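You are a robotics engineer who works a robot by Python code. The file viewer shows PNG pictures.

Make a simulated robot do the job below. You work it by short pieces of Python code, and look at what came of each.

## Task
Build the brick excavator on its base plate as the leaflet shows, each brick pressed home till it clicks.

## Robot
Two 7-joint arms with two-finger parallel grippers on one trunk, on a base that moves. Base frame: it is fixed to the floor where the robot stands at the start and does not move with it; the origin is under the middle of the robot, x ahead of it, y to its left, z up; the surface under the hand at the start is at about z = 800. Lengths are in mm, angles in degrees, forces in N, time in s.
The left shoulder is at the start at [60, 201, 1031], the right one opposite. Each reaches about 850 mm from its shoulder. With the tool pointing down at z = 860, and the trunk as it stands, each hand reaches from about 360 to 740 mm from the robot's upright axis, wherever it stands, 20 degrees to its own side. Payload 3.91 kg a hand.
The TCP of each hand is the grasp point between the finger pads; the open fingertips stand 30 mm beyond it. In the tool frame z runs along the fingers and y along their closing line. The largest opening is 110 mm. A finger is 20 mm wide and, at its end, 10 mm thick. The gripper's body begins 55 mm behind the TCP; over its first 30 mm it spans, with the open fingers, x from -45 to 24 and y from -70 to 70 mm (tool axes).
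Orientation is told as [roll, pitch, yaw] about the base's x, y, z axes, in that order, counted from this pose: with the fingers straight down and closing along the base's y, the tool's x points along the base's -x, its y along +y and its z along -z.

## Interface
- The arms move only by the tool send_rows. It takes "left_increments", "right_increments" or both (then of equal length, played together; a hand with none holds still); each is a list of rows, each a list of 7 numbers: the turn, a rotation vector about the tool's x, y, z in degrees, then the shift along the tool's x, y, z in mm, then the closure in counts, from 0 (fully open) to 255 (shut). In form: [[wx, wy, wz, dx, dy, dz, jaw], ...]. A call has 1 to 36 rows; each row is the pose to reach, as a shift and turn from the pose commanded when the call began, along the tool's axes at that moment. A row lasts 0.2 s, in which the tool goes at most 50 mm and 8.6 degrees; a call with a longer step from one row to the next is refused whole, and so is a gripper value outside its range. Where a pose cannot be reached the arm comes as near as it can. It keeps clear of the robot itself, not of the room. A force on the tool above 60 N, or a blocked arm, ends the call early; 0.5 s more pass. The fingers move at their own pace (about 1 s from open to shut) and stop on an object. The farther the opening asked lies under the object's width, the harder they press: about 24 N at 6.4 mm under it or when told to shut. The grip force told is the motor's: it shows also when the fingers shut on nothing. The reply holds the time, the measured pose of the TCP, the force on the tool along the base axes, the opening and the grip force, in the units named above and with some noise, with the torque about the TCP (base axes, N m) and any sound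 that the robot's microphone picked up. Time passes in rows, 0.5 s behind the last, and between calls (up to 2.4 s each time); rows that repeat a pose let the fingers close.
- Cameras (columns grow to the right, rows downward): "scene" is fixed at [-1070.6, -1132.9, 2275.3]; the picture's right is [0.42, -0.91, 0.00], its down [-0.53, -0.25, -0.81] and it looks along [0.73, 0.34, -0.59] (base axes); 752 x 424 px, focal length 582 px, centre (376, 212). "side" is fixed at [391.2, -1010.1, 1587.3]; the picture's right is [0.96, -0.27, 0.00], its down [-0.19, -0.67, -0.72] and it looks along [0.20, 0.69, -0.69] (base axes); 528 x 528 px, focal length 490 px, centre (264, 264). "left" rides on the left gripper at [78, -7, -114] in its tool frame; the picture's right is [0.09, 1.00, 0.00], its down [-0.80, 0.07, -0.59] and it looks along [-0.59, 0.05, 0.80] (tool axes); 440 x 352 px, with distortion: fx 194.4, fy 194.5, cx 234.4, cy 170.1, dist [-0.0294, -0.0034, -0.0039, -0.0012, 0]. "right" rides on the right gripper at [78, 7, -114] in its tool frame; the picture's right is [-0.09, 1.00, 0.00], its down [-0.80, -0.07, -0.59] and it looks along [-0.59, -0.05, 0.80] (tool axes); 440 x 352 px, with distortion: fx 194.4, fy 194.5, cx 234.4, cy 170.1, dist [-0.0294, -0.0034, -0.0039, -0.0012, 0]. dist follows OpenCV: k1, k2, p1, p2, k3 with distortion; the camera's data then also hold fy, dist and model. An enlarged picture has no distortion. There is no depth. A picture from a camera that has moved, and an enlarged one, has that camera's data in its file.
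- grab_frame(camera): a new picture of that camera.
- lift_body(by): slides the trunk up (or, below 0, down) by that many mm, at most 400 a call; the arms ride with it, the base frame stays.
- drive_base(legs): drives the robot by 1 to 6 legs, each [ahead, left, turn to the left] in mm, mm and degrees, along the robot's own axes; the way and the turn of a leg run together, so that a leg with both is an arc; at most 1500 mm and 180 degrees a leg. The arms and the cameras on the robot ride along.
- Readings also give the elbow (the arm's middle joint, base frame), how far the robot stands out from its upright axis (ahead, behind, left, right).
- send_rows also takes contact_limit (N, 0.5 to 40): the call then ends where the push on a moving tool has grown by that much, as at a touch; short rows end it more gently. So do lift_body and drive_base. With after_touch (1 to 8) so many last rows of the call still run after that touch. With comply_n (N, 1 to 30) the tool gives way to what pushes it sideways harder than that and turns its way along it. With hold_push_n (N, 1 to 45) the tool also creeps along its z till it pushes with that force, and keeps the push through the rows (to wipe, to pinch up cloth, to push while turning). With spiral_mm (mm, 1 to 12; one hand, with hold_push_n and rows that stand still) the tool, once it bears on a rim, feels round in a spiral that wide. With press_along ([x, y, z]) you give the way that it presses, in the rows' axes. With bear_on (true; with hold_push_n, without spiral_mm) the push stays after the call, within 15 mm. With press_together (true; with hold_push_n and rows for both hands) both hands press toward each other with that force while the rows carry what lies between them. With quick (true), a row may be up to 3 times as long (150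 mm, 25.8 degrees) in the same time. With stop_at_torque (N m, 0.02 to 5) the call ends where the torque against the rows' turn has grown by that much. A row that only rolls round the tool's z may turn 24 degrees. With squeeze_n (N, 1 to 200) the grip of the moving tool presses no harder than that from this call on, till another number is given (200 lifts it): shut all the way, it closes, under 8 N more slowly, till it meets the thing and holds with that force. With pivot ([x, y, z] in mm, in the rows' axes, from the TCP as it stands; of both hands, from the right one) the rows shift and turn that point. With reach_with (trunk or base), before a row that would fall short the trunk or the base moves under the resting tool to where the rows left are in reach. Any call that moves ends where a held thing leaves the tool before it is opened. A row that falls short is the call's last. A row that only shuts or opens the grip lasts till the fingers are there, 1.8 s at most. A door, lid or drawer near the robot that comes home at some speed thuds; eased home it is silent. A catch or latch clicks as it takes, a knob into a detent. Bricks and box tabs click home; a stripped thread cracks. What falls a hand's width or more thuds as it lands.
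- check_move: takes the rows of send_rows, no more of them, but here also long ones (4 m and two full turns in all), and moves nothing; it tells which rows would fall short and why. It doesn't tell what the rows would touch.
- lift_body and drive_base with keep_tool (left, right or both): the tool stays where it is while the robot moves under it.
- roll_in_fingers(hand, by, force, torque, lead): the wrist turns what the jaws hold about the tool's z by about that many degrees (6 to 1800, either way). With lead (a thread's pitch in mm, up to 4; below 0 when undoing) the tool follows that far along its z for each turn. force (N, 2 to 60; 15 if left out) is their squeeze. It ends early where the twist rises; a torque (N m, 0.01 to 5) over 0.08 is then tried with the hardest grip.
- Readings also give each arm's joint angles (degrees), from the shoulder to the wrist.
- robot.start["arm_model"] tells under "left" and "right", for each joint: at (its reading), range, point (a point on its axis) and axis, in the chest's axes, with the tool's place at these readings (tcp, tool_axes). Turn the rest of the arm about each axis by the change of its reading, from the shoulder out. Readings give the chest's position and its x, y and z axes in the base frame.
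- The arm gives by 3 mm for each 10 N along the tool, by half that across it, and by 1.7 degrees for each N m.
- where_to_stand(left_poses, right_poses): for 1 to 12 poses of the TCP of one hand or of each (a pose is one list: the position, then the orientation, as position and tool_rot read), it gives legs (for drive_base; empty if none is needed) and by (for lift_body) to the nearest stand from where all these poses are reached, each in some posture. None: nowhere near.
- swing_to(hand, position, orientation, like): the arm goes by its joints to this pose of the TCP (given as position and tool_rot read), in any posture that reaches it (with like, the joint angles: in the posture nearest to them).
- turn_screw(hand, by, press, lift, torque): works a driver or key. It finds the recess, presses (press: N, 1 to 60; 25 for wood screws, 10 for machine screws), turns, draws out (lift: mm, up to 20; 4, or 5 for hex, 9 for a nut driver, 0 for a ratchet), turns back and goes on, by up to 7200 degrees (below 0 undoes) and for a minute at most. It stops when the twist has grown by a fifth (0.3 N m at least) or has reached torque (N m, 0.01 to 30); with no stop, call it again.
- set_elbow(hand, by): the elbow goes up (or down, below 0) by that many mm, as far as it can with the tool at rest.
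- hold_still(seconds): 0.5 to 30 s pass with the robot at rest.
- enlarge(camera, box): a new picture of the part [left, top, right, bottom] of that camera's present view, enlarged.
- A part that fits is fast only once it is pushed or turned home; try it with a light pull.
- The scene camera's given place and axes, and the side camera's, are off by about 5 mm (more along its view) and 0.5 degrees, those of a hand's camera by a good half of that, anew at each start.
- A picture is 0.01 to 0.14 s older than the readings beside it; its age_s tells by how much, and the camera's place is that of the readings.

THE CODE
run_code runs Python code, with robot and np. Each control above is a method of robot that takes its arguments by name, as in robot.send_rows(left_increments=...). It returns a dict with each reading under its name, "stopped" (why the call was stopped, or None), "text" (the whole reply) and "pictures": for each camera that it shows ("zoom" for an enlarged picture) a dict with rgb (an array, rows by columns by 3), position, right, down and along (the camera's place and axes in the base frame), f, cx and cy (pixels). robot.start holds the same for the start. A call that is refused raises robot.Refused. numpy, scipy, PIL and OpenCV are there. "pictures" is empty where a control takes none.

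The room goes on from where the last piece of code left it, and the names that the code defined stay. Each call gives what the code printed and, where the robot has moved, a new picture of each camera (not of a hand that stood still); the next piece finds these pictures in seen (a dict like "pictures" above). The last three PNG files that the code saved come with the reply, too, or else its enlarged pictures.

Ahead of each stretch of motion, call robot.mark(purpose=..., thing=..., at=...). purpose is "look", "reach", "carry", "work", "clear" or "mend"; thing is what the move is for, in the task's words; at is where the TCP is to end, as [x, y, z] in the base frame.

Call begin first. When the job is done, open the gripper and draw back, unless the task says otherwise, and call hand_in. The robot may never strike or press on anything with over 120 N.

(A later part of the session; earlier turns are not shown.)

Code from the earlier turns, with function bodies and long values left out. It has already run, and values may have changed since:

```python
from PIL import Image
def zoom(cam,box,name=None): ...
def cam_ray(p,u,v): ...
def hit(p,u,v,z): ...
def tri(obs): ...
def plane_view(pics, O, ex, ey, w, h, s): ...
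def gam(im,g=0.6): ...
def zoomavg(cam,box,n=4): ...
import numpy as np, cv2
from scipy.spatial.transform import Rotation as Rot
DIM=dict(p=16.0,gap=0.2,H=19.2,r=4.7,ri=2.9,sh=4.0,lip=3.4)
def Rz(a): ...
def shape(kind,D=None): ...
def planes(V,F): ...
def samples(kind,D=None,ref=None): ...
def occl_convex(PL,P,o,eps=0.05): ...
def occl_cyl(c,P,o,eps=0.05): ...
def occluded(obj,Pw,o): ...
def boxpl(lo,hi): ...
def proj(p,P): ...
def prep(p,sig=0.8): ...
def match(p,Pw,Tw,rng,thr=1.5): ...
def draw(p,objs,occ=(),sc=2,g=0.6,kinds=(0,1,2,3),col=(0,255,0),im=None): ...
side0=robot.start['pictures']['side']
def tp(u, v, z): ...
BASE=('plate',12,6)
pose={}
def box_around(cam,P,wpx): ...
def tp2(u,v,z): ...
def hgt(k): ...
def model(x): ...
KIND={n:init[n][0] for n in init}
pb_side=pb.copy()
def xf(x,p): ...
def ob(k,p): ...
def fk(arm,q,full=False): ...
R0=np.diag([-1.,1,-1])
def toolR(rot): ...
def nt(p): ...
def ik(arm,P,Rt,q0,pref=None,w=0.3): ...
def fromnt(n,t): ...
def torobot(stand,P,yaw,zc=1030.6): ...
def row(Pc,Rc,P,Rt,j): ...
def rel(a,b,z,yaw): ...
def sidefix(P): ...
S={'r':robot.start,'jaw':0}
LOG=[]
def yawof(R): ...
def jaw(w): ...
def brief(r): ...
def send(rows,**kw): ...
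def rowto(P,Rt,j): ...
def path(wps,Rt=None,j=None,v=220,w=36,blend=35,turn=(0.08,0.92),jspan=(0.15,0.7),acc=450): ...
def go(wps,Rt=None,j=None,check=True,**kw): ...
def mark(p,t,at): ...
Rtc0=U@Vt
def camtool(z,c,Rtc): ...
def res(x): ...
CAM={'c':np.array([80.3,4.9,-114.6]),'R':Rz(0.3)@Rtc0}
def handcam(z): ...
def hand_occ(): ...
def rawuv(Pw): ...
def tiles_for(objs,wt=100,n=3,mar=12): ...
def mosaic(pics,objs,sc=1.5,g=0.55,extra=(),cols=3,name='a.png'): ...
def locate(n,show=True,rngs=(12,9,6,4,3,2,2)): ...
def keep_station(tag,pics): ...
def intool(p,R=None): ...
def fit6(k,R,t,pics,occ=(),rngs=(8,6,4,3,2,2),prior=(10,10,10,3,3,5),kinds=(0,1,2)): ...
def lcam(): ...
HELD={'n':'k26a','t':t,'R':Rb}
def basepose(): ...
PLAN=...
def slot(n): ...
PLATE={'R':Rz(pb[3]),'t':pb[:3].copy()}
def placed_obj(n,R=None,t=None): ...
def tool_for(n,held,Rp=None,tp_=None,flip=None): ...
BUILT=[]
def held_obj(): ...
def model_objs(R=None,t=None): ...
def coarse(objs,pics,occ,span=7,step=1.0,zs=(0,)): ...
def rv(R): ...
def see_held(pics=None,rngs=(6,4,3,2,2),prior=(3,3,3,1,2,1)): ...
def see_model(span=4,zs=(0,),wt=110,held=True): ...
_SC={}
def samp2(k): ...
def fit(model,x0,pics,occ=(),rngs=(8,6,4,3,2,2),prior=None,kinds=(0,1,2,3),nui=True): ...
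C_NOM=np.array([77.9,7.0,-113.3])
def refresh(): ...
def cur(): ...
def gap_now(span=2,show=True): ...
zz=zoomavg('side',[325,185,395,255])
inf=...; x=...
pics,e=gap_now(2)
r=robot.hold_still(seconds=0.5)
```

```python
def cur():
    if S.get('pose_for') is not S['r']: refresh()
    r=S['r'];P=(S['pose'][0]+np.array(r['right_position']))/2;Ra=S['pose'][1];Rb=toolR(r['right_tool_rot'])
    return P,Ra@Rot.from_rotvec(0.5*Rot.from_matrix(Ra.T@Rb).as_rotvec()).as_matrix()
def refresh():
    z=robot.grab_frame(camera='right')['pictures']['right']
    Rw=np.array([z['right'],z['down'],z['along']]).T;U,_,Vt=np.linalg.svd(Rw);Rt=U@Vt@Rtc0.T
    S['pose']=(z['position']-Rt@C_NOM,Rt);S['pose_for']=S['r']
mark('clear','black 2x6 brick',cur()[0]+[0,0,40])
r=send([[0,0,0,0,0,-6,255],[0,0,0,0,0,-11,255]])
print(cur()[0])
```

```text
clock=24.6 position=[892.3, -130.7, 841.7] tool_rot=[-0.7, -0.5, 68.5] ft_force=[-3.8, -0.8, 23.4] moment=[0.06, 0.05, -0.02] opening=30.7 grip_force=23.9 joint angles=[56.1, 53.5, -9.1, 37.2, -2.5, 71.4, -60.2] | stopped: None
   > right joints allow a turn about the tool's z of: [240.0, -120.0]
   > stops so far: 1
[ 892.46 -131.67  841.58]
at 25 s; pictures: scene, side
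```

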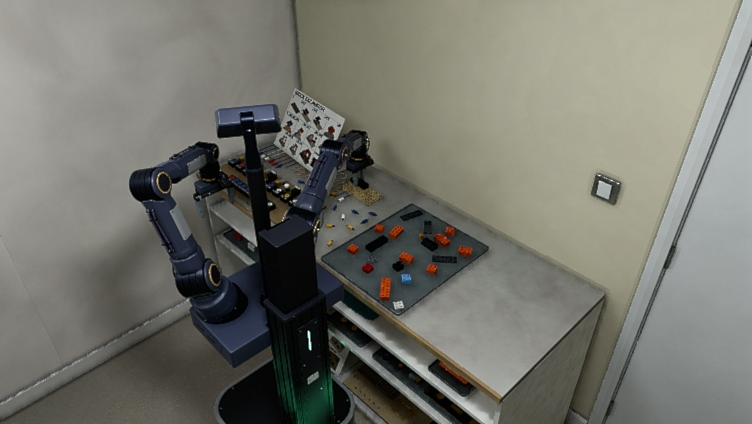

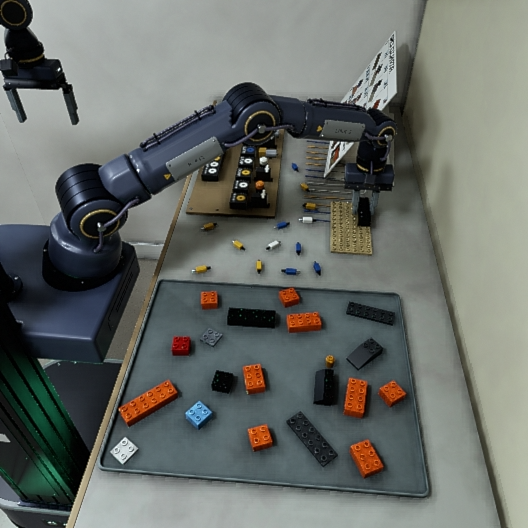

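```python
r=send([[0,0,0,0,0,0,255]]*4,hold_push_n=1)
def foot(k,p):
    if k[0]=='round': a=np.arange(12)*np.pi/6;return np.c_[8*np.cos(a),8*np.sin(a)]+p[:2]
    return (np.array([[1,1],[-1,1],[-1,-1],[1,-1]])*[k[1]*8,k[2]*8])@Rz(p[3])[:2,:2].T+p[:2]
def pdist(A,B):
    def dense(A): return np.vstack([np.linspace(a,b,20) for a,b in zip(A,np.roll(A,-1,0))])
    return min(min(-cv2.pointPolygonTest(Y.astype(np.float32),(float(x),float(y)),True) for x,y in dense(X)) for X,Y in ((A,B),(B,A)))
def clearance(n,G,yaw,w):
    out=[]
    for s in (1,-1):
        F=np.array([[10,s*w/2],[-10,s*w/2],[-10,s*(w/2+10)],[10,s*(w/2+10)]])@Rz(yaw)[:2,:2].T+G[:2]
        out+=[(round(pdist(F,foot(KIND[m],pose[m])),1),m) for m in pose if m!=n and m not in BUILT and np.linalg.norm(pose[m][:2]-G[:2])<140]
        q=np.array([nt(f) for f in F]);out+=[(round(q[:,0].min()-440,1),'rim'),(round(q[:,1].min()+480,1),'rim'),(round(-72-q[:,1].max(),1),'rim'),(round(945-q[:,0].max(),1),'rim')]
    return sorted(out)[:2]
for n in PLAN:
    k=KIND[n];p=pose[n]
    for a,w in ((0,k[2]*16),(90,k[1]*16)):
        print(n,'close along','short/y' if a==0 else 'long/x',w,'yaw',round((p[3]+a+90)%180-90),clearance(n,p[:3],p[3]+a,min(w+12,110)))
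for uv in ((158,285),(396,297),(425,490)): print(nt(sidefix(hit(side0,*uv,816))))
```

```text
clock=25.6 position=[893.8, -131.3, 841.7] tool_rot=[-0.3, -0.2, 68.6] ft_force=[0.7, 0.6, 1.1] moment=[0.08, -0.06, 0.01] opening=30.7 grip_force=24.4 joint angles=[56.1, 53.2, -9.1, 37.5, -2.6, 71.6, -60.2] | stopped: None
   > right_mean force: [-1.53, -0.39, 7.06]
   > right joints allow a turn about the tool's z of: [240.0, -120.0]
   > stops so far: 1
k26a close along short/y 32 yaw 69 [(np.float64(8.9), 'rim'), (19.3, 'o22b')]
k26a close along long/x 96 yaw -21 [(np.float64(6.9), 'rim'), (23.2, 'red')]
k26b close along short/y 32 yaw -21 [(44.3, 'grey'), (53.1, 'o22a')]
k26b close along long/x 96 yaw 69 [(6.8, 'o24a'), (19.2, 'o22b')]
p26a close along short/y 32 yaw -35 [(np.float64(13.0), 'rim'), (40.7, 's25')]
p26a close along long/x 96 yaw 55 [(np.float64(-0.6), 'rim'), (np.float64(22.1), 'rim')]
p26b close along short/y 32 yaw -70 [(33.5, 'o22d'), (35.1, 's45')]
p26b close along long/x 96 yaw 20 [(22.4, 'o23b'), (np.float64(24.8), 'rim')]
o24a close along short/y 32 yaw -10 [(22.4, 'o22a'), (42.5, 'k26b')]
o24a close along long/x 64 yaw 80 [(8.3, 'k26b'), (40.2, 'o22a')]
o24b close along short/y 32 yaw 60 [(7.4, 's45'), (14.3, 'o22c')]
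o24b close along long/x 64 yaw -30 [(15.5, 's25'), (32.1, 'o22c')]
blue close along short/y 32 yaw -59 [(23.6, 'k22'), (50.0, 'o26')]
blue close along long/x 32 yaw 31 [(24.6, 'o26'), (40.8, 'k22')]
o22a close along short/y 32 yaw -85 [(np.float64(3.1), 'rim'), (21.9, 'k26b')]
o22a close along long/x 32 yaw 5 [(np.float64(-6.5), 'rim'), (19.7, 'o24a')]
s45 close along short/y 64 yaw -24 [(-1.6, 'yel'), (21.2, 'p26b')]
s45 close along long/x 32 yaw 66 [(8.7, 'o24b'), (38.3, 'yel')]
white close along short/y 32 yaw -53 [(np.float64(-6.4), 'rim'), (np.float64(2.4), 'rim')]
white close along long/x 32 yaw 37 [(np.float64(-4.7), 'rim'), (np.float64(0.8), 'rim')]
o23a close along short/y 32 yaw 85 [(4.3, 'k22'), (57.5, 'k22')]
o23a close along long/x 48 yaw -5 [(30.4, 'k22'), (40.3, 'k22')]
s25 close along short/y 32 yaw 21 [(39.4, 'o24b'), (43.2, 'o22c')]
s25 close along long/x 64 yaw -69 [(15.2, 'yel'), (22.8, 'o24b')]
o22c close along short/y 32 yaw -75 [(np.float64(6.1), 'rim'), (15.7, 'o24b')]
o22c close along long/x 32 yaw 15 [(np.float64(10.5), 'rim'), (17.1, 'o24b')]
k22 close along short/y 32 yaw 61 [(7.0, 'o23a'), (40.4, 'blue')]
k22 close along long/x 32 yaw -29 [(19.6, 'o23a'), (24.0, 'blue')]
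grey close along short/y 32 yaw -47 [(11.0, 'k26b'), (13.9, 'red')]
grey close along long/x 32 yaw 43 [(18.0, 'red'), (35.8, 'k26b')]
o23b close along short/y 32 yaw -85 [(14.2, 'p26b'), (np.float64(26.5), 'rim')]
o23b close along long/x 48 yaw 5 [(np.float64(9.6), 'rim'), (27.6, 'p26b')]
o22d close along short/y 32 yaw -89 [(21.3, 'p26b'), (np.float64(45.6), 'rim')]
o22d close along long/x 32 yaw 1 [(np.float64(33.7), 'rim'), (41.6, 'p26b')]
o22b close along short/y 32 yaw 79 [(16.8, 'k26a'), (22.2, 'k26b')]
o22b close along long/x 32 yaw -11 [(np.float64(17.5), 'rim'), (29.3, 'k26b')]
yel close along short/y 16 yaw 0 [(-3.7, 's45'), (23.9, 'o24b')]
yel close along long/x 16 yaw -90 [(3.4, 's45'), (10.4, 's25')]
o26 close along short/y 32 yaw 21 [(np.float64(17.2), 'rim'), (39.8, 'blue')]
o26 close along long/x 96 yaw -69 [(np.float64(-8.1), 'rim'), (21.1, 'white')]
[426.14 -83.69]
[937.55 -66.77]
[ 945.31 -467.09]
at 26 s; pictures: scene, side
```

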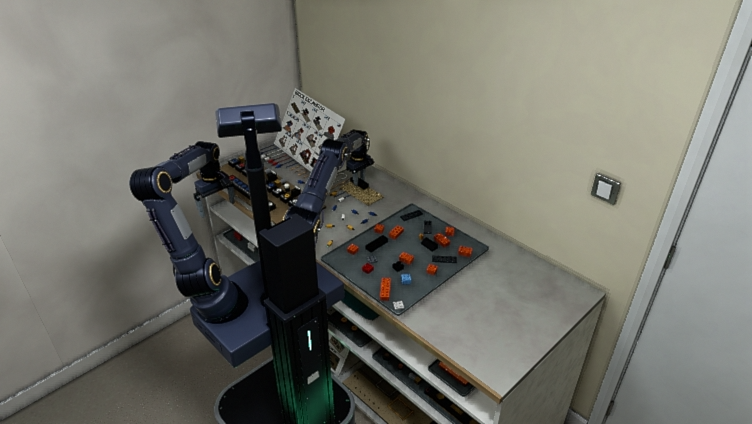

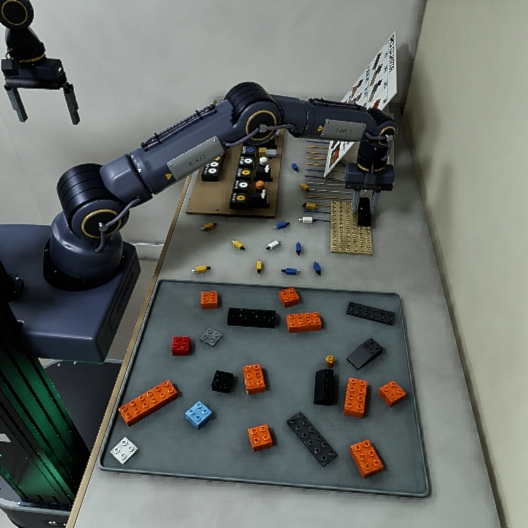

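```python
for n in pose:
    if n!='k26a': pose[n][2]=802.5
def near_yaw(y,step,pref): return y+step*np.round((pref-y)/step)
def release_go(n_next,yaw,w_open,w_next,rise=45,off=(0,0),via=(),hz=878,zmid=None):
    """open, rise, and go on to hover over the next piece"""
    P,Rc=cur();n=HELD.get('n')
    if n and n not in BUILT: BUILT.append(n)
    p=pose[n_next];H=np.r_[p[:2]+off,hz];top=max(P[2]+rise,hz+15)
    S['jaw']=jaw(w_open);L=np.linalg.norm(H[:2]-P[:2]);dirn=(H-P)[:2]/L
    wps=[np.r_[P[:2],top]]+[np.array(v,float) for v in via]+[np.r_[H[:2]-dirn*min(70,L/3),zmid or hz+22],H]
    rows=path(wps,toolR([0,0,yaw]),jaw(w_next),blend=min(30,rise*0.45),turn=(0.25,0.95),jspan=(0.3,0.8),v=235)
    t=robot.check_move(right_increments=[q[:6]+[int(q[6])] for q in rows])['text']
    if 'every row is in reach' not in t: raise Exception(t)
    mark('clear',NAME[n],np.r_[P[:2],top]);send([[0,0,0,0,0,0,jaw(w_open)]])
    mark('reach',NAME[n_next],np.r_[H[:2],838]);HELD.clear();return send(rows)
NAME=dict(k26a='black 2x6 brick',k26b='black 2x6 brick',p26a='dark grey 2x6 plate',p26b='dark grey 2x6 plate',o24a='orange 2x4 brick',o24b='orange 2x4 brick',blue='blue 2x2 brick',o22a='orange 2x2 brick',o22b='orange 2x2 brick',o22c='orange 2x2 brick',o22d='orange 2x2 brick',s45='black slope brick',s25='dark grey slope brick',white='white 2x2 plate',grey='grey 2x2 plate',o23a='orange 2x3 brick',o23b='orange 2x3 brick',k22='black 2x2 brick',yel='yellow round brick',o26='orange 2x6 brick')
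def locate(n,show=True,span=6):
    k=KIND[n];pics=tiles_for([ob(k,pose[n])],mar=14);others=[ob(KIND[m],pose[m]) for m in pose if m!=n and m not in BUILT and np.linalg.norm(pose[m][:2]-pose[n][:2])<110]
    d=coarse([ob(k,pose[n])],pics,others,span=span,zs=(-2,0,2))
    x,inf=fit(lambda x:[ob(k,x)],pose[n]+np.r_[d,0],pics,occ=others,rngs=(6,4,3,2,2),prior=[15,15,3,8],kinds=(0,1,2) if k[0]!='round' else (0,1,2,4))
    print(n,'at',x,'moved',x-pose[n],'n',inf['n'],'med',round(inf['med'],2),'inl',round(inf['inl'],2),'nui',inf['nui']);pose[n]=x
    if show: mosaic(pics,[ob(k,x)],sc=1.2)
    return inf
release_go('k26b',pose['k26b'][3],46,46)
inf=locate('k26b')
```

```text
clock=26.4 position=[893.1, -131.7, 840.9] tool_rot=[0.0, 0.1, 68.5] ft_force=[-0.2, -0.4, 0.3] moment=[-0.02, 0.01, 0.01] opening=46.6 grip_force=0.0 joint angles=[56.1, 53.5, -9.1, 37.0, -2.6, 72.3, -60.1] | stopped: None
   > right_mean force: [-0.03, -0.01, 0.45]
   > right joints allow a turn about the tool's z of: [240.0, -120.0]
   > stops so far: 1
clock=31.0 position=[533.1, -384.6, 881.5] tool_rot=[-0.1, 0.3, -21.0] ft_force=[0.3, 1.0, 0.4] moment=[0.01, 0.03, 0.02] opening=46.6 grip_force=0.1 joint angles=[70.2, 3.5, -35.4, 122.9, 12.3, 35.6, -24.6] | stopped: None
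   > right joints allow a turn about the tool's z of: [200.0, -150.0]
   > stops so far: 1
k26b at [ 534.44 -388.16  802.23  -21.2 ] moved [-1.87 -3.39 -0.27 -0.51] n 737 med 0.34 inl 0.88 nui [0.05 0.11 0.53 0.09]
at 31 s; pictures: scene, right, side, a.png
```

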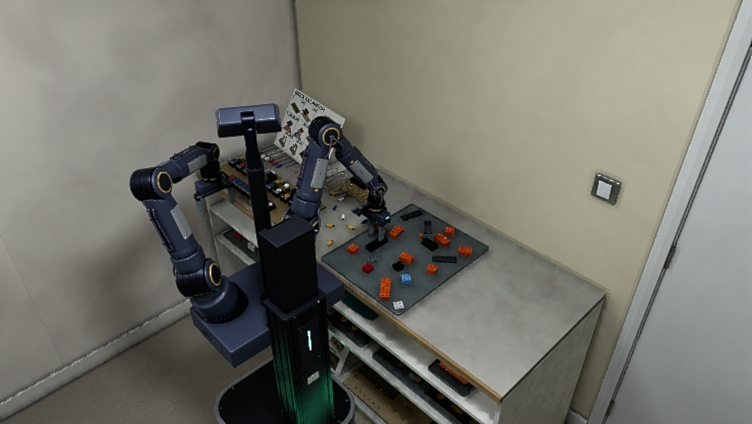

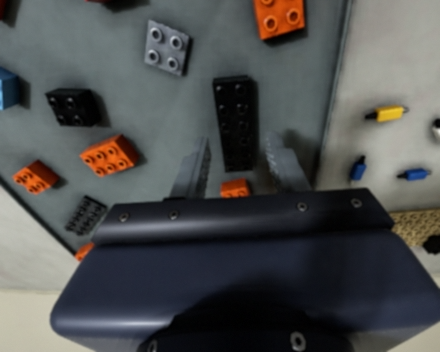

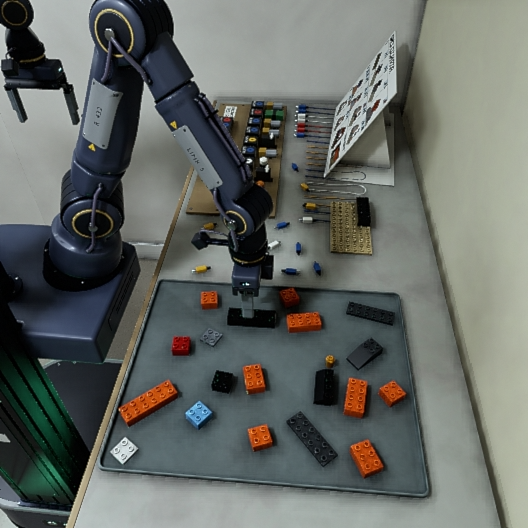

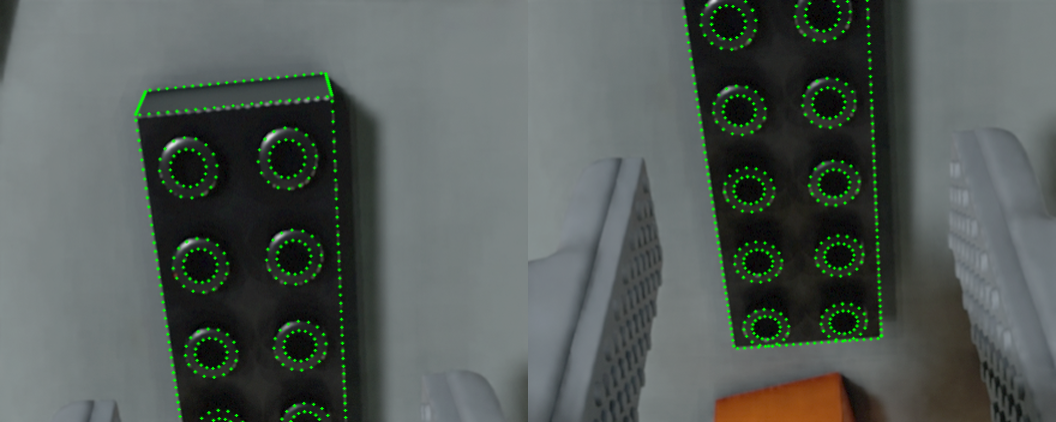

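```python
CAM['c']=Rz(-0.5)@CAM['c'];CAM['R']=Rz(-0.5)@CAM['R']
def grasp(n,yaw,tip=8,off=(0,0),close=True,**kw):
    """off: TCP offset in the piece's own axes"""
    p=pose[n];G=np.r_[p[:2]+Rz(p[3])[:2,:2]@np.array(off,float),p[2]+30+tip];P,Rc=cur();Rt=toolR([0,0,yaw]);mark('reach',NAME[n],G)
    rows=path([np.r_[G[:2],(P[2]+G[2])/2+5],G],Rt,blend=12,v=90,turn=(0,0.55),acc=250);send(rows)
    HELD.clear();HELD['n']=n;t,Rb=intool(p);HELD.update(t=t,R=Rb,Rn=np.round(Rb));print('piece in tool',t,rv(Rb@HELD['Rn'].T))
    if close: shut(**kw)
def shut(**kw):
    r=send([[0,0,0,0,0,0,255]],**kw);t=HELD['t'].copy();t[1]=0;HELD.update(t=t,R=HELD['Rn'].copy())
def carry(flip,hover=16,lift=42,clear=None,via=()):
    n=HELD['n'];Pt,Rt=tool_for(n,HELD,flip=flip);Rt=toolR([0,0,yawof(Rt)]);P,Rc=cur();H=Pt+[0,0,hover]
    top=max([o[2][2]+hgt(o[0])+4 for o in model_objs()]);zc=max(top+14+HELD['t'][2],H[2]+14,P[2]+lift) if clear is None else clear
    L=np.linalg.norm(H[:2]-P[:2]);dirn=(H-P)[:2]/L
    wps=[P+[0,0,lift]]+[np.array(v,float) for v in via]+[np.r_[H[:2]-dirn*min(130,L/2),zc+4],np.r_[H[:2],zc],H]
    mark('carry',NAME[n],Pt);return go(wps,Rt,blend=22,turn=(0.15,0.8),v=235)
def see_both(span=4,show=True,held=True,hk={}):
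    if held: see_held(**{**dict(rngs=(8,6,4,3,2,2),prior=(3,1,3,0.1,0.15,0.5)),**hk})
    pics=see_model(span=span,zs=(-2,0,2) if span>2 else (0,))
    if show: mosaic(pics,model_objs(),extra=[held_obj()],sc=1.0,cols=3)
    Pt,Rt=tool_for(HELD['n'],HELD,flip=yawof(cur()[1]));P,Rc=cur();print('to go',Rc.T@(Pt-P),rv(Rc.T@Rt));return pics
grasp('k26b',pose['k26b'][3],tip=8.5)
carry(68)
pics=see_both()
```

```text
clock=32.5 position=[536.8, -387.8, 840.5] tool_rot=[-0.4, 0.0, -20.9] ft_force=[0.2, 0.0, 0.2] moment=[-0.01, 0.01, -0.01] opening=46.6 grip_force=0.1 joint angles=[74.1, 11.9, -32.6, 123.3, 23.5, 28.9, -34.6] | stopped: None
   > right joints allow a turn about the tool's z of: [240.0, -150.0]
   > stops so far: 1
piece in tool [ 1.71 -1.07 38.21] [-0.38  0.04  0.38]
clock=33.8 position=[536.5, -387.8, 840.8] tool_rot=[-0.1, -0.2, -21.3] ft_force=[0.1, -1.0, 0.5] moment=[0.0, 0.01, 0.0] opening=30.8 grip_force=23.5 joint angles=[74.5, 11.8, -32.4, 123.4, 24.2, 28.9, -35.2] | stopped: None
   > right_mean force: [-0.05, 0.11, 0.13]
   > right joints allow a turn about the tool's z of: [240.0, -150.0]
   > stops so far: 1
clock=39.0 position=[834.1, -107.8, 857.0] tool_rot=[0.1, 0.1, 67.9] ft_force=[-0.1, 0.1, -0.3] moment=[-0.01, -0.04, 0.0] opening=30.8 grip_force=24.5 joint angles=[49.9, 41.8, -10.9, 59.4, -4.0, 62.5, -55.2] | stopped: None
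   > right joints allow a turn about the tool's z of: [250.0, -130.0]
   > stops so far: 1
held [ 0.55 -0.07 38.64] shift [-1.15 -0.07  0.44] tilt [ 0.    0.06 -0.24] n 574 med 0.65
plate [ 843.8  -165.64  798.67] shift [-1.1   0.94 -0.01] rpy [   0.13   -0.12 -111.27] n 2787 med 0.26 givencam [  77.87    7.1  -113.38]
to go [ 1.91  1.77 13.59] [ 0.29 -0.01 -0.51]
at 39 s; pictures: scene, right, side, a.png
```

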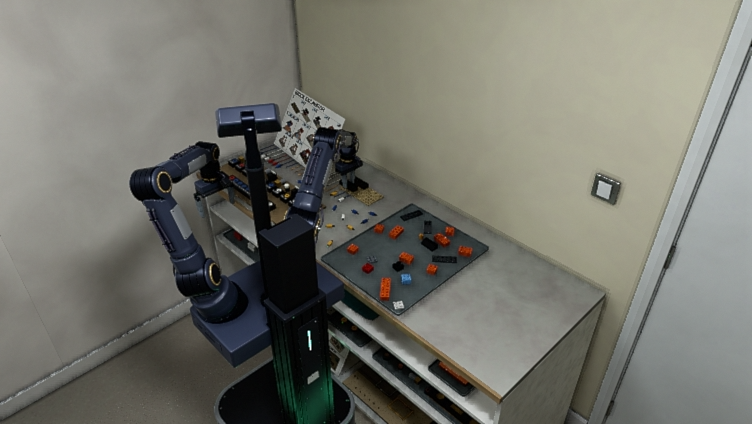

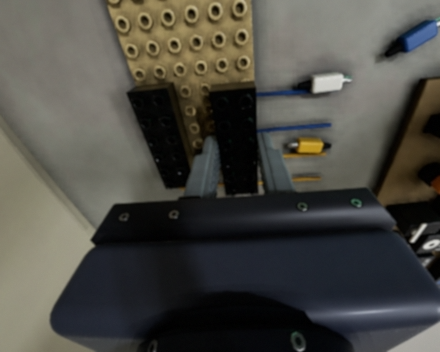

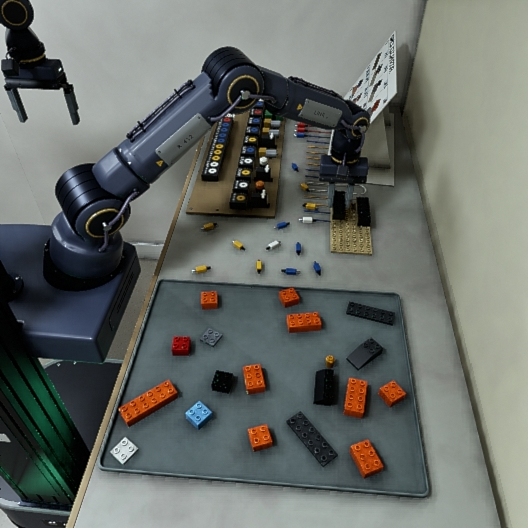

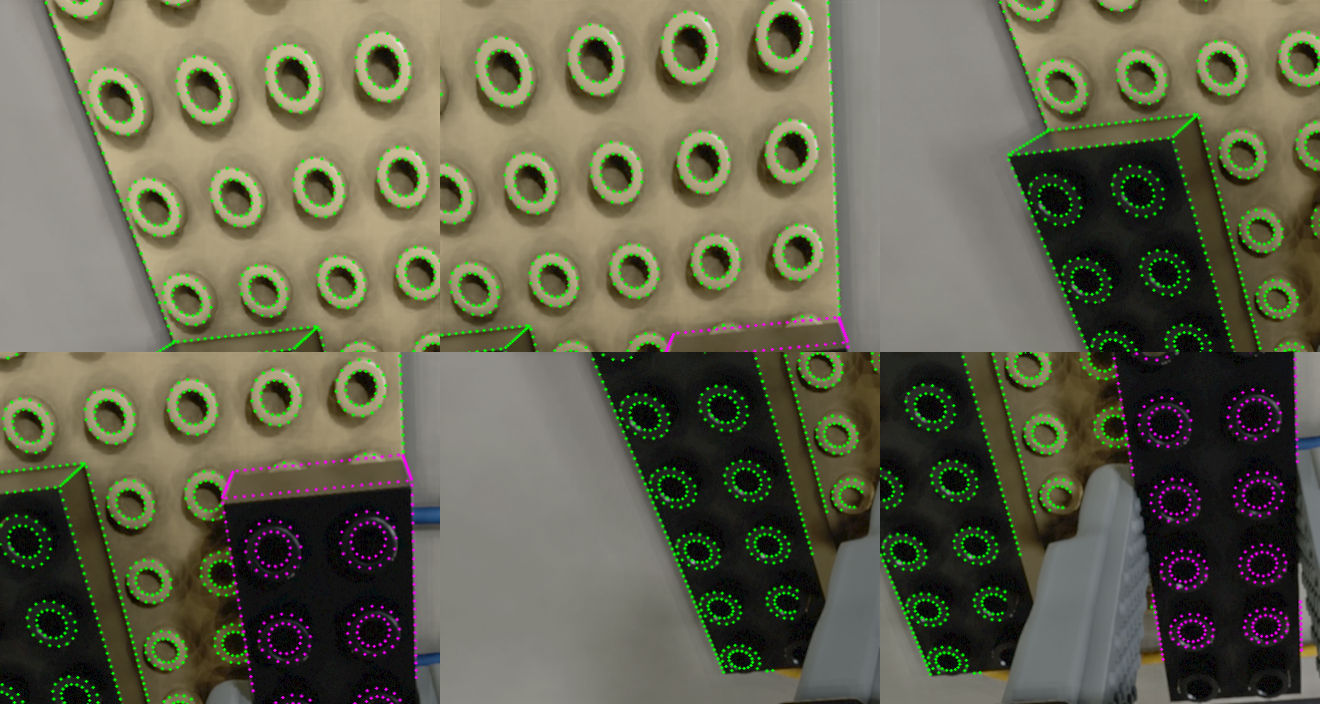

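```python
def see_held(pics=None,rngs=(4,3,2,2),prior=(3,1,3,0.15,0.3,0.5),search=True,show=False,occ=()):
    o=held_obj();pics=pics or tiles_for([o],wt=80,mar=7,n=5);kinds=(0,1,2) if o[0][0]!='round' else (0,1,2,4);P,Rt=cur();best=None
    for dx in ((-2,-1,0,1,2) if search else (0,)):
        o2,inf=fit6(o[0],o[1],o[2]+Rt@[dx,0,0],pics,occ=occ,rngs=rngs,prior=prior,kinds=kinds);sc=inf['inl']*inf['n']
        if best is None or sc>best[0]: best=(sc,o2,inf)
    _,o2,inf=best;t,Rb=intool(o2[2],o2[1]);Rn=HELD['Rn']
    print('held',t,'shift',t-HELD['t'],'tilt',rv(Rb@Rn.T),'n',inf['n'],'med',round(inf['med'],2),'inl',round(inf['inl'],2),'nui',inf['nui']);HELD.update(t=t,R=Rb)
    if show: mosaic(pics,[o2],sc=1.2,g=0.45,name='b.png')
    return pics
def see_both(span=4,show=True,hk={}):
    see_held(show=show,**hk)
    pics=see_model(span=span,zs=(-2,0,2) if span>2 else (0,))
    if show: mosaic(pics,model_objs(),extra=[held_obj()],sc=0.9,cols=3)
    togo();return pics
def togo():
    Pt,Rt=tool_for(HELD['n'],HELD,flip=yawof(cur()[1]));P,Rc=cur();print('to go',Rc.T@(Pt-P),rv(Rc.T@Rt))
HELD['R']=HELD['Rn'].copy()
hp=see_held(show=True);togo()
```

```text
held [-0.22 -0.08 38.55] shift [-0.77 -0.01 -0.09] tilt [ 0.07  0.06 -0.23] n 675 med 0.37 inl 0.87 nui [-0.02  0.03  0.21  0.26]
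to go [ 2.68  1.73 13.68] [ 0.22 -0.01 -0.52]
at 39 s; pictures: b.png
```

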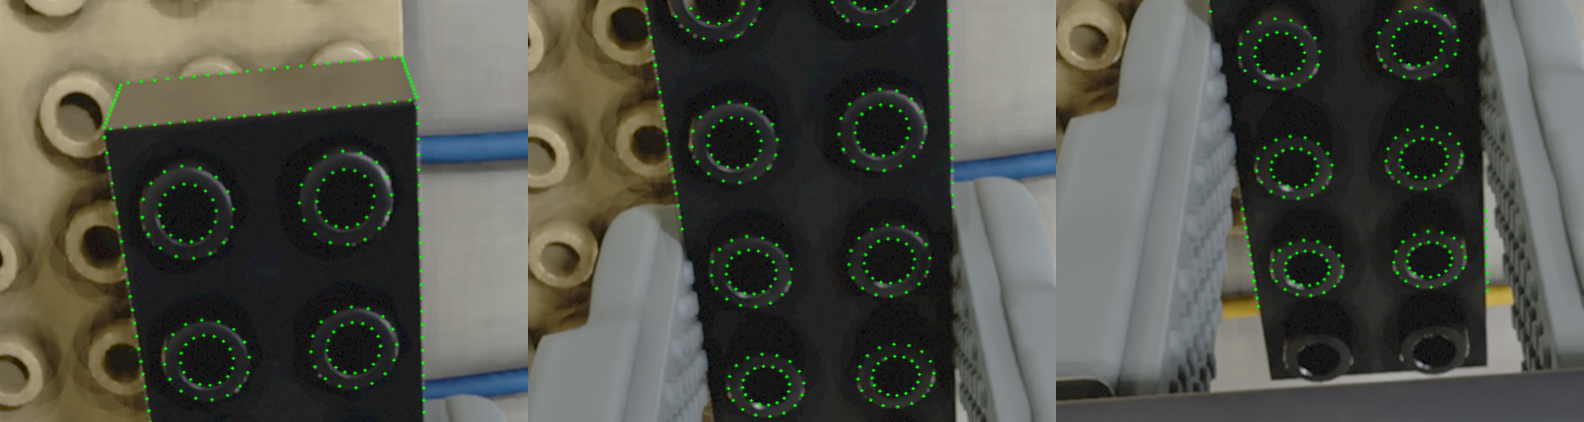

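```python
def lower(h_end=3.3,tilt=True,bias=(0,0,0)):
    n=HELD['n'];P,Rc=cur();Pt,Rt=tool_for(n,HELD,flip=yawof(Rc));Pt=Pt+PLATE['R']@np.array(bias,float)
    if KIND[n][0]=='round' or not tilt:
        Rt=Rc if KIND[n][0]=='round' else Rz(yawof(Rt)-yawof(Rc))@Rc
        Pt=placed_obj(n)[2]-Rt@HELD['t']+PLATE['R']@np.array(bias,float)
    d=Rc.T@(Pt-P);w=rv(Rc.T@Rt);up=Rc.T@PLATE['R'][:,2];h0=-d@up;lat=d+up*h0
    prof=((0.45,0.2),(0.9,0.5),(1,0.8),(1,1)) if h0-h_end>4 else ((1,0.3),(1,1))
    mark('work',NAME[n],Pt);return send([np.r_[w*f,lat*f-up*(h0-h_end)*g,S['jaw']] for f,g in prof])
def gap_now(span=2,held=True):
    if held: see_held(search=False,prior=(3,1,3,0.3,0.5,0.5),rngs=(6,4,3,2,2))
    pics=see_model(span=span)
    k,R,t=placed_obj(HELD['n']);o=held_obj();e=PLATE['R'].T@(o[2]-t);dR=R.T@o[1];a=np.degrees(np.arctan2(dR[1,0],dR[0,0]));dR=dR@Rz(-90*np.round(a/90))
    print('piece minus slot (plate axes)',e,'turn',rv(dR));return pics,e
def press(F,n=7):
    r=send([[0,0,0,0,0,0,S['jaw']]]*n,hold_push_n=F);return r['text'].count('click')
def ease(n=4): 
    mark('clear',NAME[HELD['n']],cur()[0]+[0,0,40]);return send([[0,0,0,0,0,0,S['jaw']]]*n,hold_push_n=1)
lower();pics,e=gap_now(held=False)
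if np.hypot(*e[:2])<0.6:
    c=press(42,8)
    if c: ease(5);pics,e=gap_now()
mosaic(pics,model_objs(),extra=[held_obj()],sc=0.9)
```

```text
clock=39.9 position=[832.5, -110.2, 846.9] tool_rot=[0.1, 0.1, 68.4] ft_force=[-0.9, 0.3, 2.2] moment=[0.12, -0.03, 0.0] opening=30.8 grip_force=24.0 joint angles=[50.3, 42.1, -10.7, 60.7, -4.0, 60.8, -55.9] | stopped: None
   > right joints allow a turn about the tool's z of: [250.0, -130.0]
   > stops so far: 1
plate [ 845.23 -164.72  798.21] shift [ 1.43  0.92 -0.46] rpy [   0.18   -0.06 -111.28] n 2447 med 0.27 givencam [  77.82    7.4  -114.07]
piece minus slot (plate axes) [ 1.49 -0.24  4.71] turn [-0.28 -0.07 -0.02]
at 40 s; pictures: scene, right, side, a.png
```

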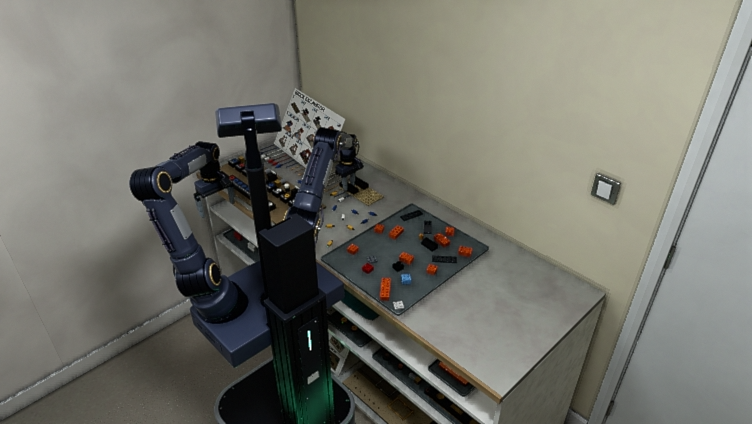

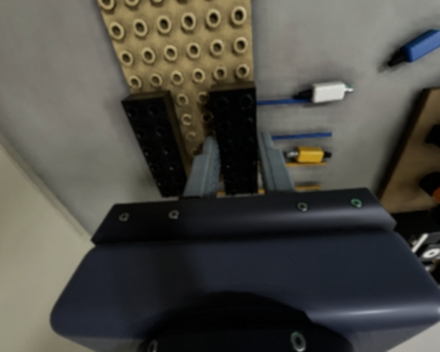

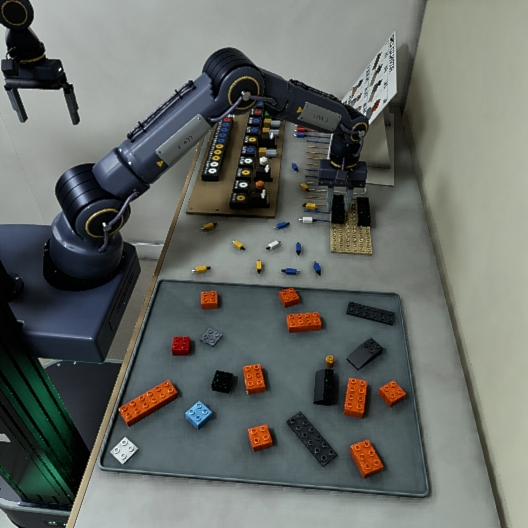

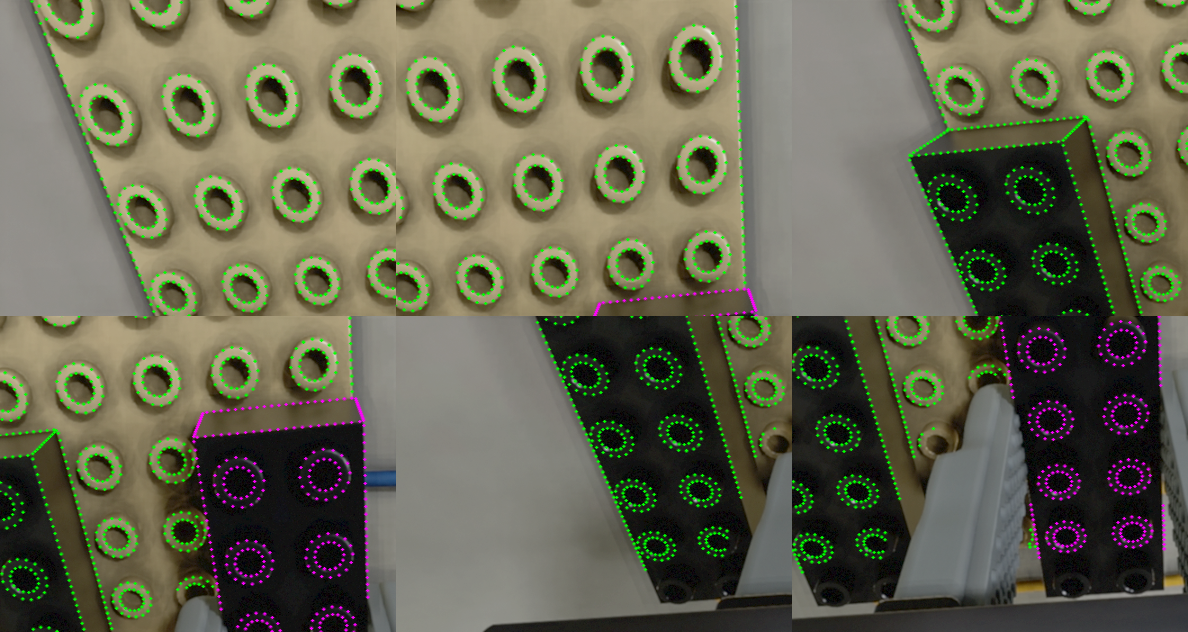

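```python
def nudge(h_end=3.6,lift=0.0):
    n=HELD['n'];P,Rc=cur();Pt,Rt=tool_for(n,HELD,flip=yawof(Rc))
    Rt=Rc if KIND[n][0]=='round' else Rz(yawof(Rt)-yawof(Rc))@Rc
    Pt=placed_obj(n)[2]-Rt@HELD['t'];d=Rc.T@(Pt-P);w=rv(Rc.T@Rt);up=Rc.T@PLATE['R'][:,2];h0=-d@up;lat=d+up*h0
    print('nudge',lat,h0);mark('work',NAME[n],Pt)
    return send([np.r_[w,lat+up*lift,S['jaw']],np.r_[w,lat-up*(h0-h_end),S['jaw']]])
nudge(4.2,lift=1.5);pics,e=gap_now(held=False)
if np.hypot(*e[:2])<0.6:
    c=press(42,8)
    if c: ease(5);pics,e=gap_now()
mosaic(pics,model_objs(),extra=[held_obj()],sc=0.9)
```

```text
nudge [-1.5  -0.23 -0.  ] 4.706251508855571
clock=40.8 position=[832.7, -109.7, 845.8] tool_rot=[0.1, 0.1, 68.4] ft_force=[-0.9, -1.3, 3.0] moment=[0.02, -0.05, -0.01] opening=30.8 grip_force=24.1 joint angles=[50.1, 42.3, -10.7, 60.6, -4.1, 60.8, -55.6] | stopped: None
   > right joints allow a turn about the tool's z of: [250.0, -130.0]
   > stops so far: 1
plate [ 844.35 -165.45  798.55] shift [-0.88 -0.73  0.33] rpy [   0.12   -0.15 -111.33] n 2382 med 0.27 givencam [  77.4     7.56 -114.07]
piece minus slot (plate axes) [-0.29 -0.01  3.24] turn [-0.25 -0.03  0.03]
clock=42.5 position=[831.9, -107.7, 840.2] tool_rot=[-0.2, -0.1, 68.4] ft_force=[-5.8, -1.8, 41.3] moment=[-0.07, 0.25, 0.03] opening=30.8 grip_force=23.3 joint angles=[50.5, 43.5, -10.6, 59.8, -3.9, 60.1, -55.8] | stopped: None
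   > right_mean force: [-4.55, -1.58, 28.42]
   > right joints allow a turn about the tool's z of: [250.0, -130.0]
   > heard: click
   > stops so far: 1
clock=44.0 position=[832.2, -107.7, 840.6] tool_rot=[0.0, 0.0, 68.4] ft_force=[0.1, 0.6, 1.1] moment=[0.04, -0.07, 0.01] opening=30.8 grip_force=23.9 joint angles=[50.3, 42.7, -10.6, 60.7, -4.0, 60.2, -55.7] | stopped: None
   > right_mean force: [-1.95, -0.58, 9.43]
   > right joints allow a turn about the tool's z of: [250.0, -130.0]
   > stops so far: 1
held [ 0.03 -0.11 36.8 ] shift [ 0.25 -0.03 -1.75] tilt [ 0.2  -0.03 -0.2 ] n 670 med 0.38 inl 0.88 nui [-0.02  0.03  0.29  0.35]
plate [ 844.34 -164.61  798.64] shift [-0.01  0.84  0.1 ] rpy [  -0.02   -0.18 -111.36] n 2277 med 0.27 givencam [  78.36    6.61 -114.05]
piece minus slot (plate axes) [-0.17  0.05 -0.32] turn [0.11 0.25 0.05]
at 44 s; pictures: scene, right, side, a.png
```

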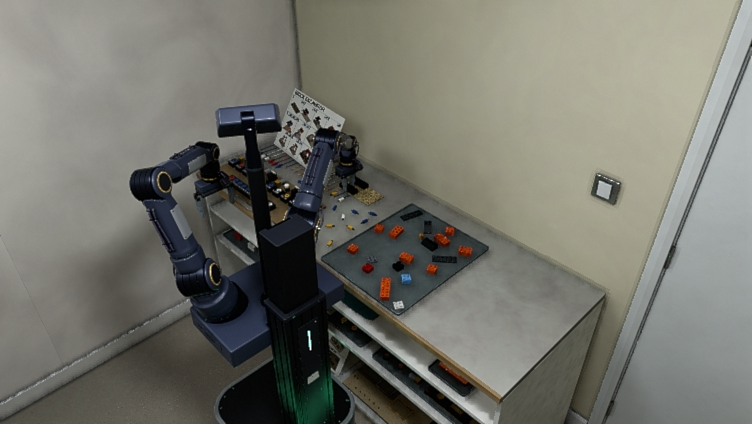

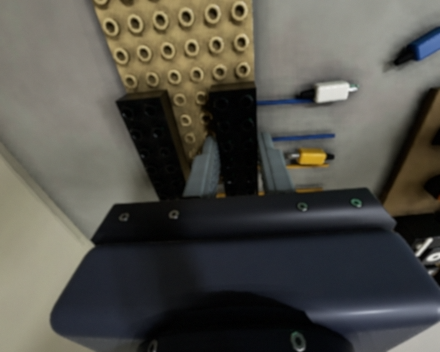

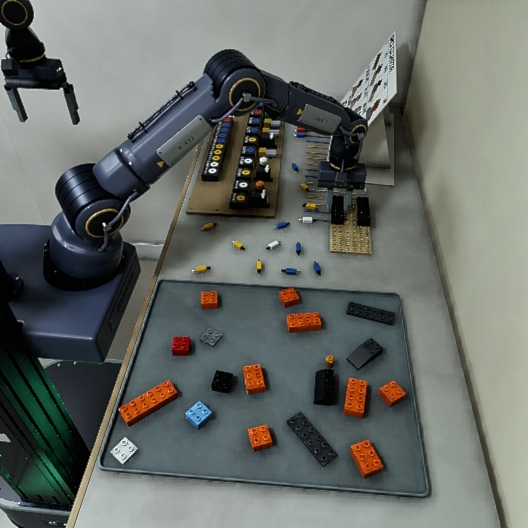

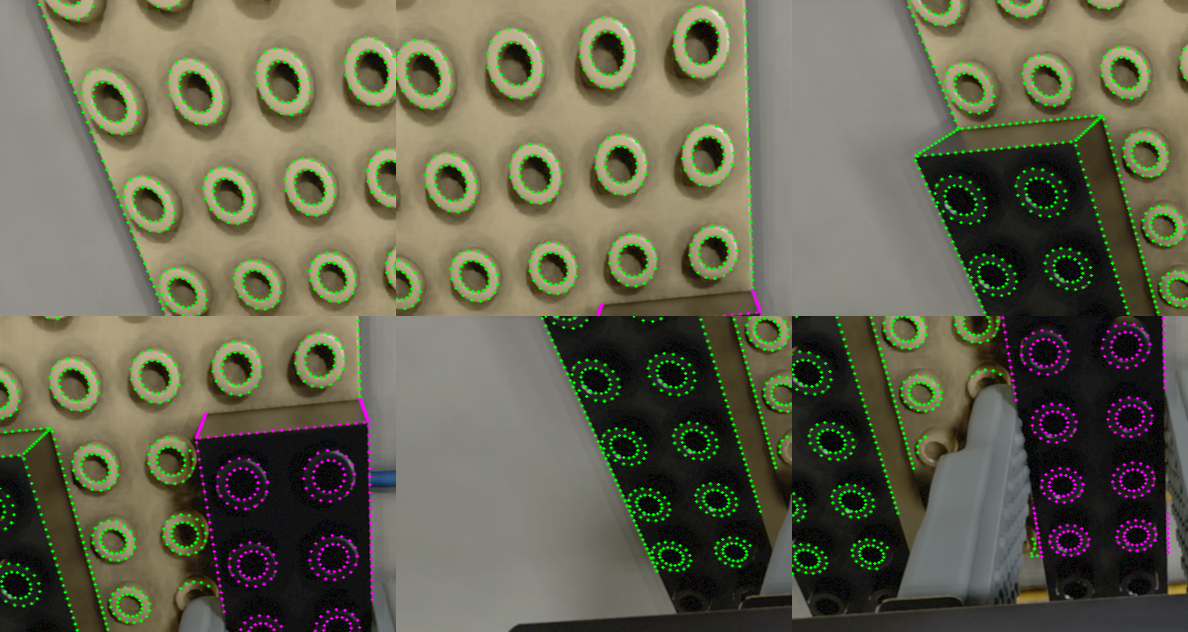

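```python
release_go('p26a',pose['p26a'][3],44,44,hz=868)
inf=locate('p26a')
```

```text
clock=44.8 position=[832.4, -107.7, 840.6] tool_rot=[0.2, 0.2, 68.9] ft_force=[0.3, 0.8, -0.1] moment=[-0.07, 0.05, -0.01] opening=43.8 grip_force=0.1 joint angles=[50.4, 42.8, -10.5, 60.6, -4.1, 60.3, -56.2] | stopped: None
   > right_mean force: [0.28, -0.26, -0.05]
   > right joints allow a turn about the tool's z of: [250.0, -130.0]
   > stops so far: 1
clock=50.2 position=[776.2, -434.4, 866.6] tool_rot=[-0.1, -0.2, -34.6] ft_force=[-0.6, 1.4, -0.1] moment=[0.03, 0.0, 0.01] opening=43.8 grip_force=0.0 joint angles=[76.4, 36.0, -29.0, 66.5, 21.8, 61.6, -1.8] | stopped: None
   > right joints allow a turn about the tool's z of: [190.0, -190.0]
   > stops so far: 1
p26a at [ 774.51 -437.72  801.41  -34.66] moved [-1.27 -3.66 -1.09  0.08] n 723 med 0.31 inl 0.96 nui [0.03 0.01 0.09 0.3 ]
at 50 s; pictures: scene, right, side, a.png
```

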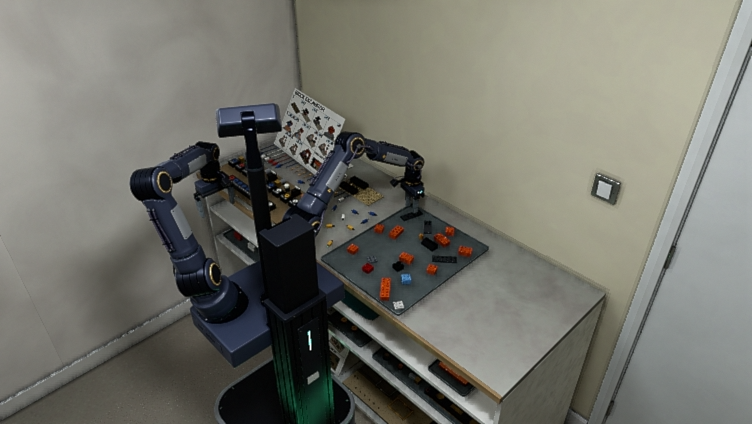

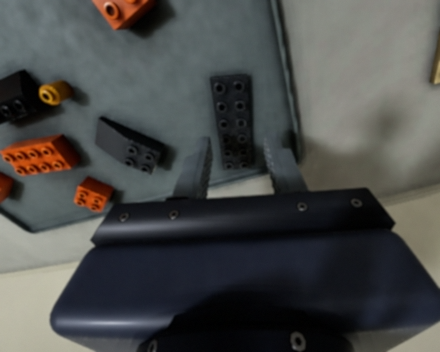

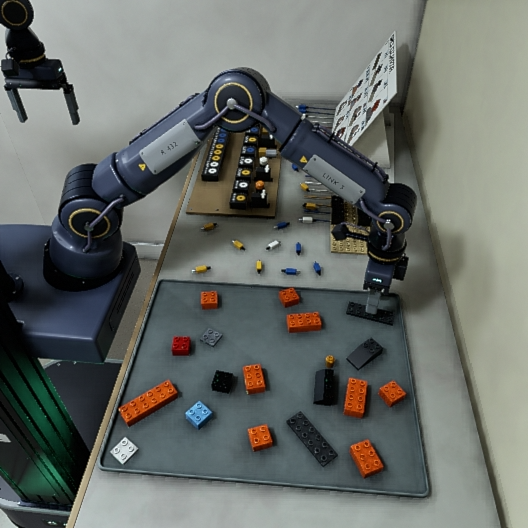

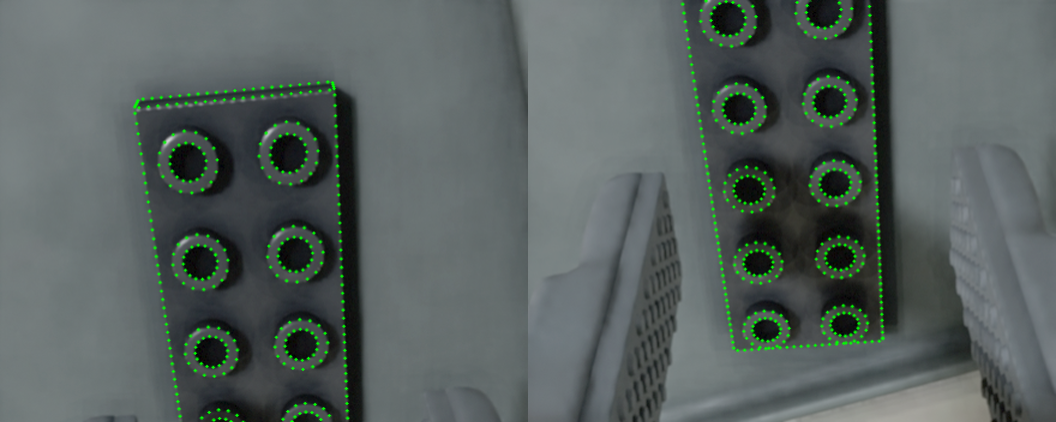

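```python
DIM.update(sh=4.35,gap=0.5);_SC.clear()
n='p26a';p=pose[n];G=np.r_[p[:2],p[2]+30];P,Rc=cur();Rt=toolR([0,0,p[3]]);mark('reach',NAME[n],G)
rows=[row(P,Rc,np.r_[P[:2]+(G[:2]-P[:2])*f,G[2]+h],Rc@Rot.from_rotvec(rv(Rc.T@Rt)*f,degrees=True).as_matrix(),S['jaw']) for f,h in ((0.3,30),(0.8,22),(1,14),(1,8),(1,4),(1,2),(1,0),(1,-2),(1,-4),(1,-6))]
r=send(rows,contact_limit=3)
inf=locate(n,show=False,span=2);t,Rb=intool(pose[n]);print('floor in tool',t)
zz=zoomavg('side',[335,275,410,350]);Image.fromarray(gam(cv2.resize(zz['rgb'],None,fx=1.6,fy=1.6,interpolation=cv2.INTER_CUBIC),0.6)).save('b.png')
```

```text
clock=52.9 position=[773.3, -438.7, 832.4] tool_rot=[0.0, -0.2, -34.6] ft_force=[-0.5, 0.1, 0.0] moment=[0.02, -0.04, 0.01] opening=43.8 grip_force=0.2 joint angles=[77.7, 39.4, -27.9, 67.0, 23.2, 58.0, -3.1] | stopped: stopped in row 9 (right hand): the force on the tool changed by as much as was asked; the commanded pose now lies on the row's line, as far along as the tool got
   > right joints allow a turn about the tool's z of: [190.0, -200.0]
   > stops so far: 1
   > stopped in row 9 (right hand): the force on the tool changed by as much as was asked; the commanded pose now lies on the row's line, as far along as the tool got
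p26a at [ 773.19 -437.96  801.9   -34.7 ] moved [-1.32 -0.24  0.49 -0.04] n 572 med 0.32 inl 0.91 nui [ 0.02  0.03 -0.13 -0.23]
floor in tool [ 0.83 -0.21 31.47]
at 53 s; pictures: scene, right, side, b.png
```

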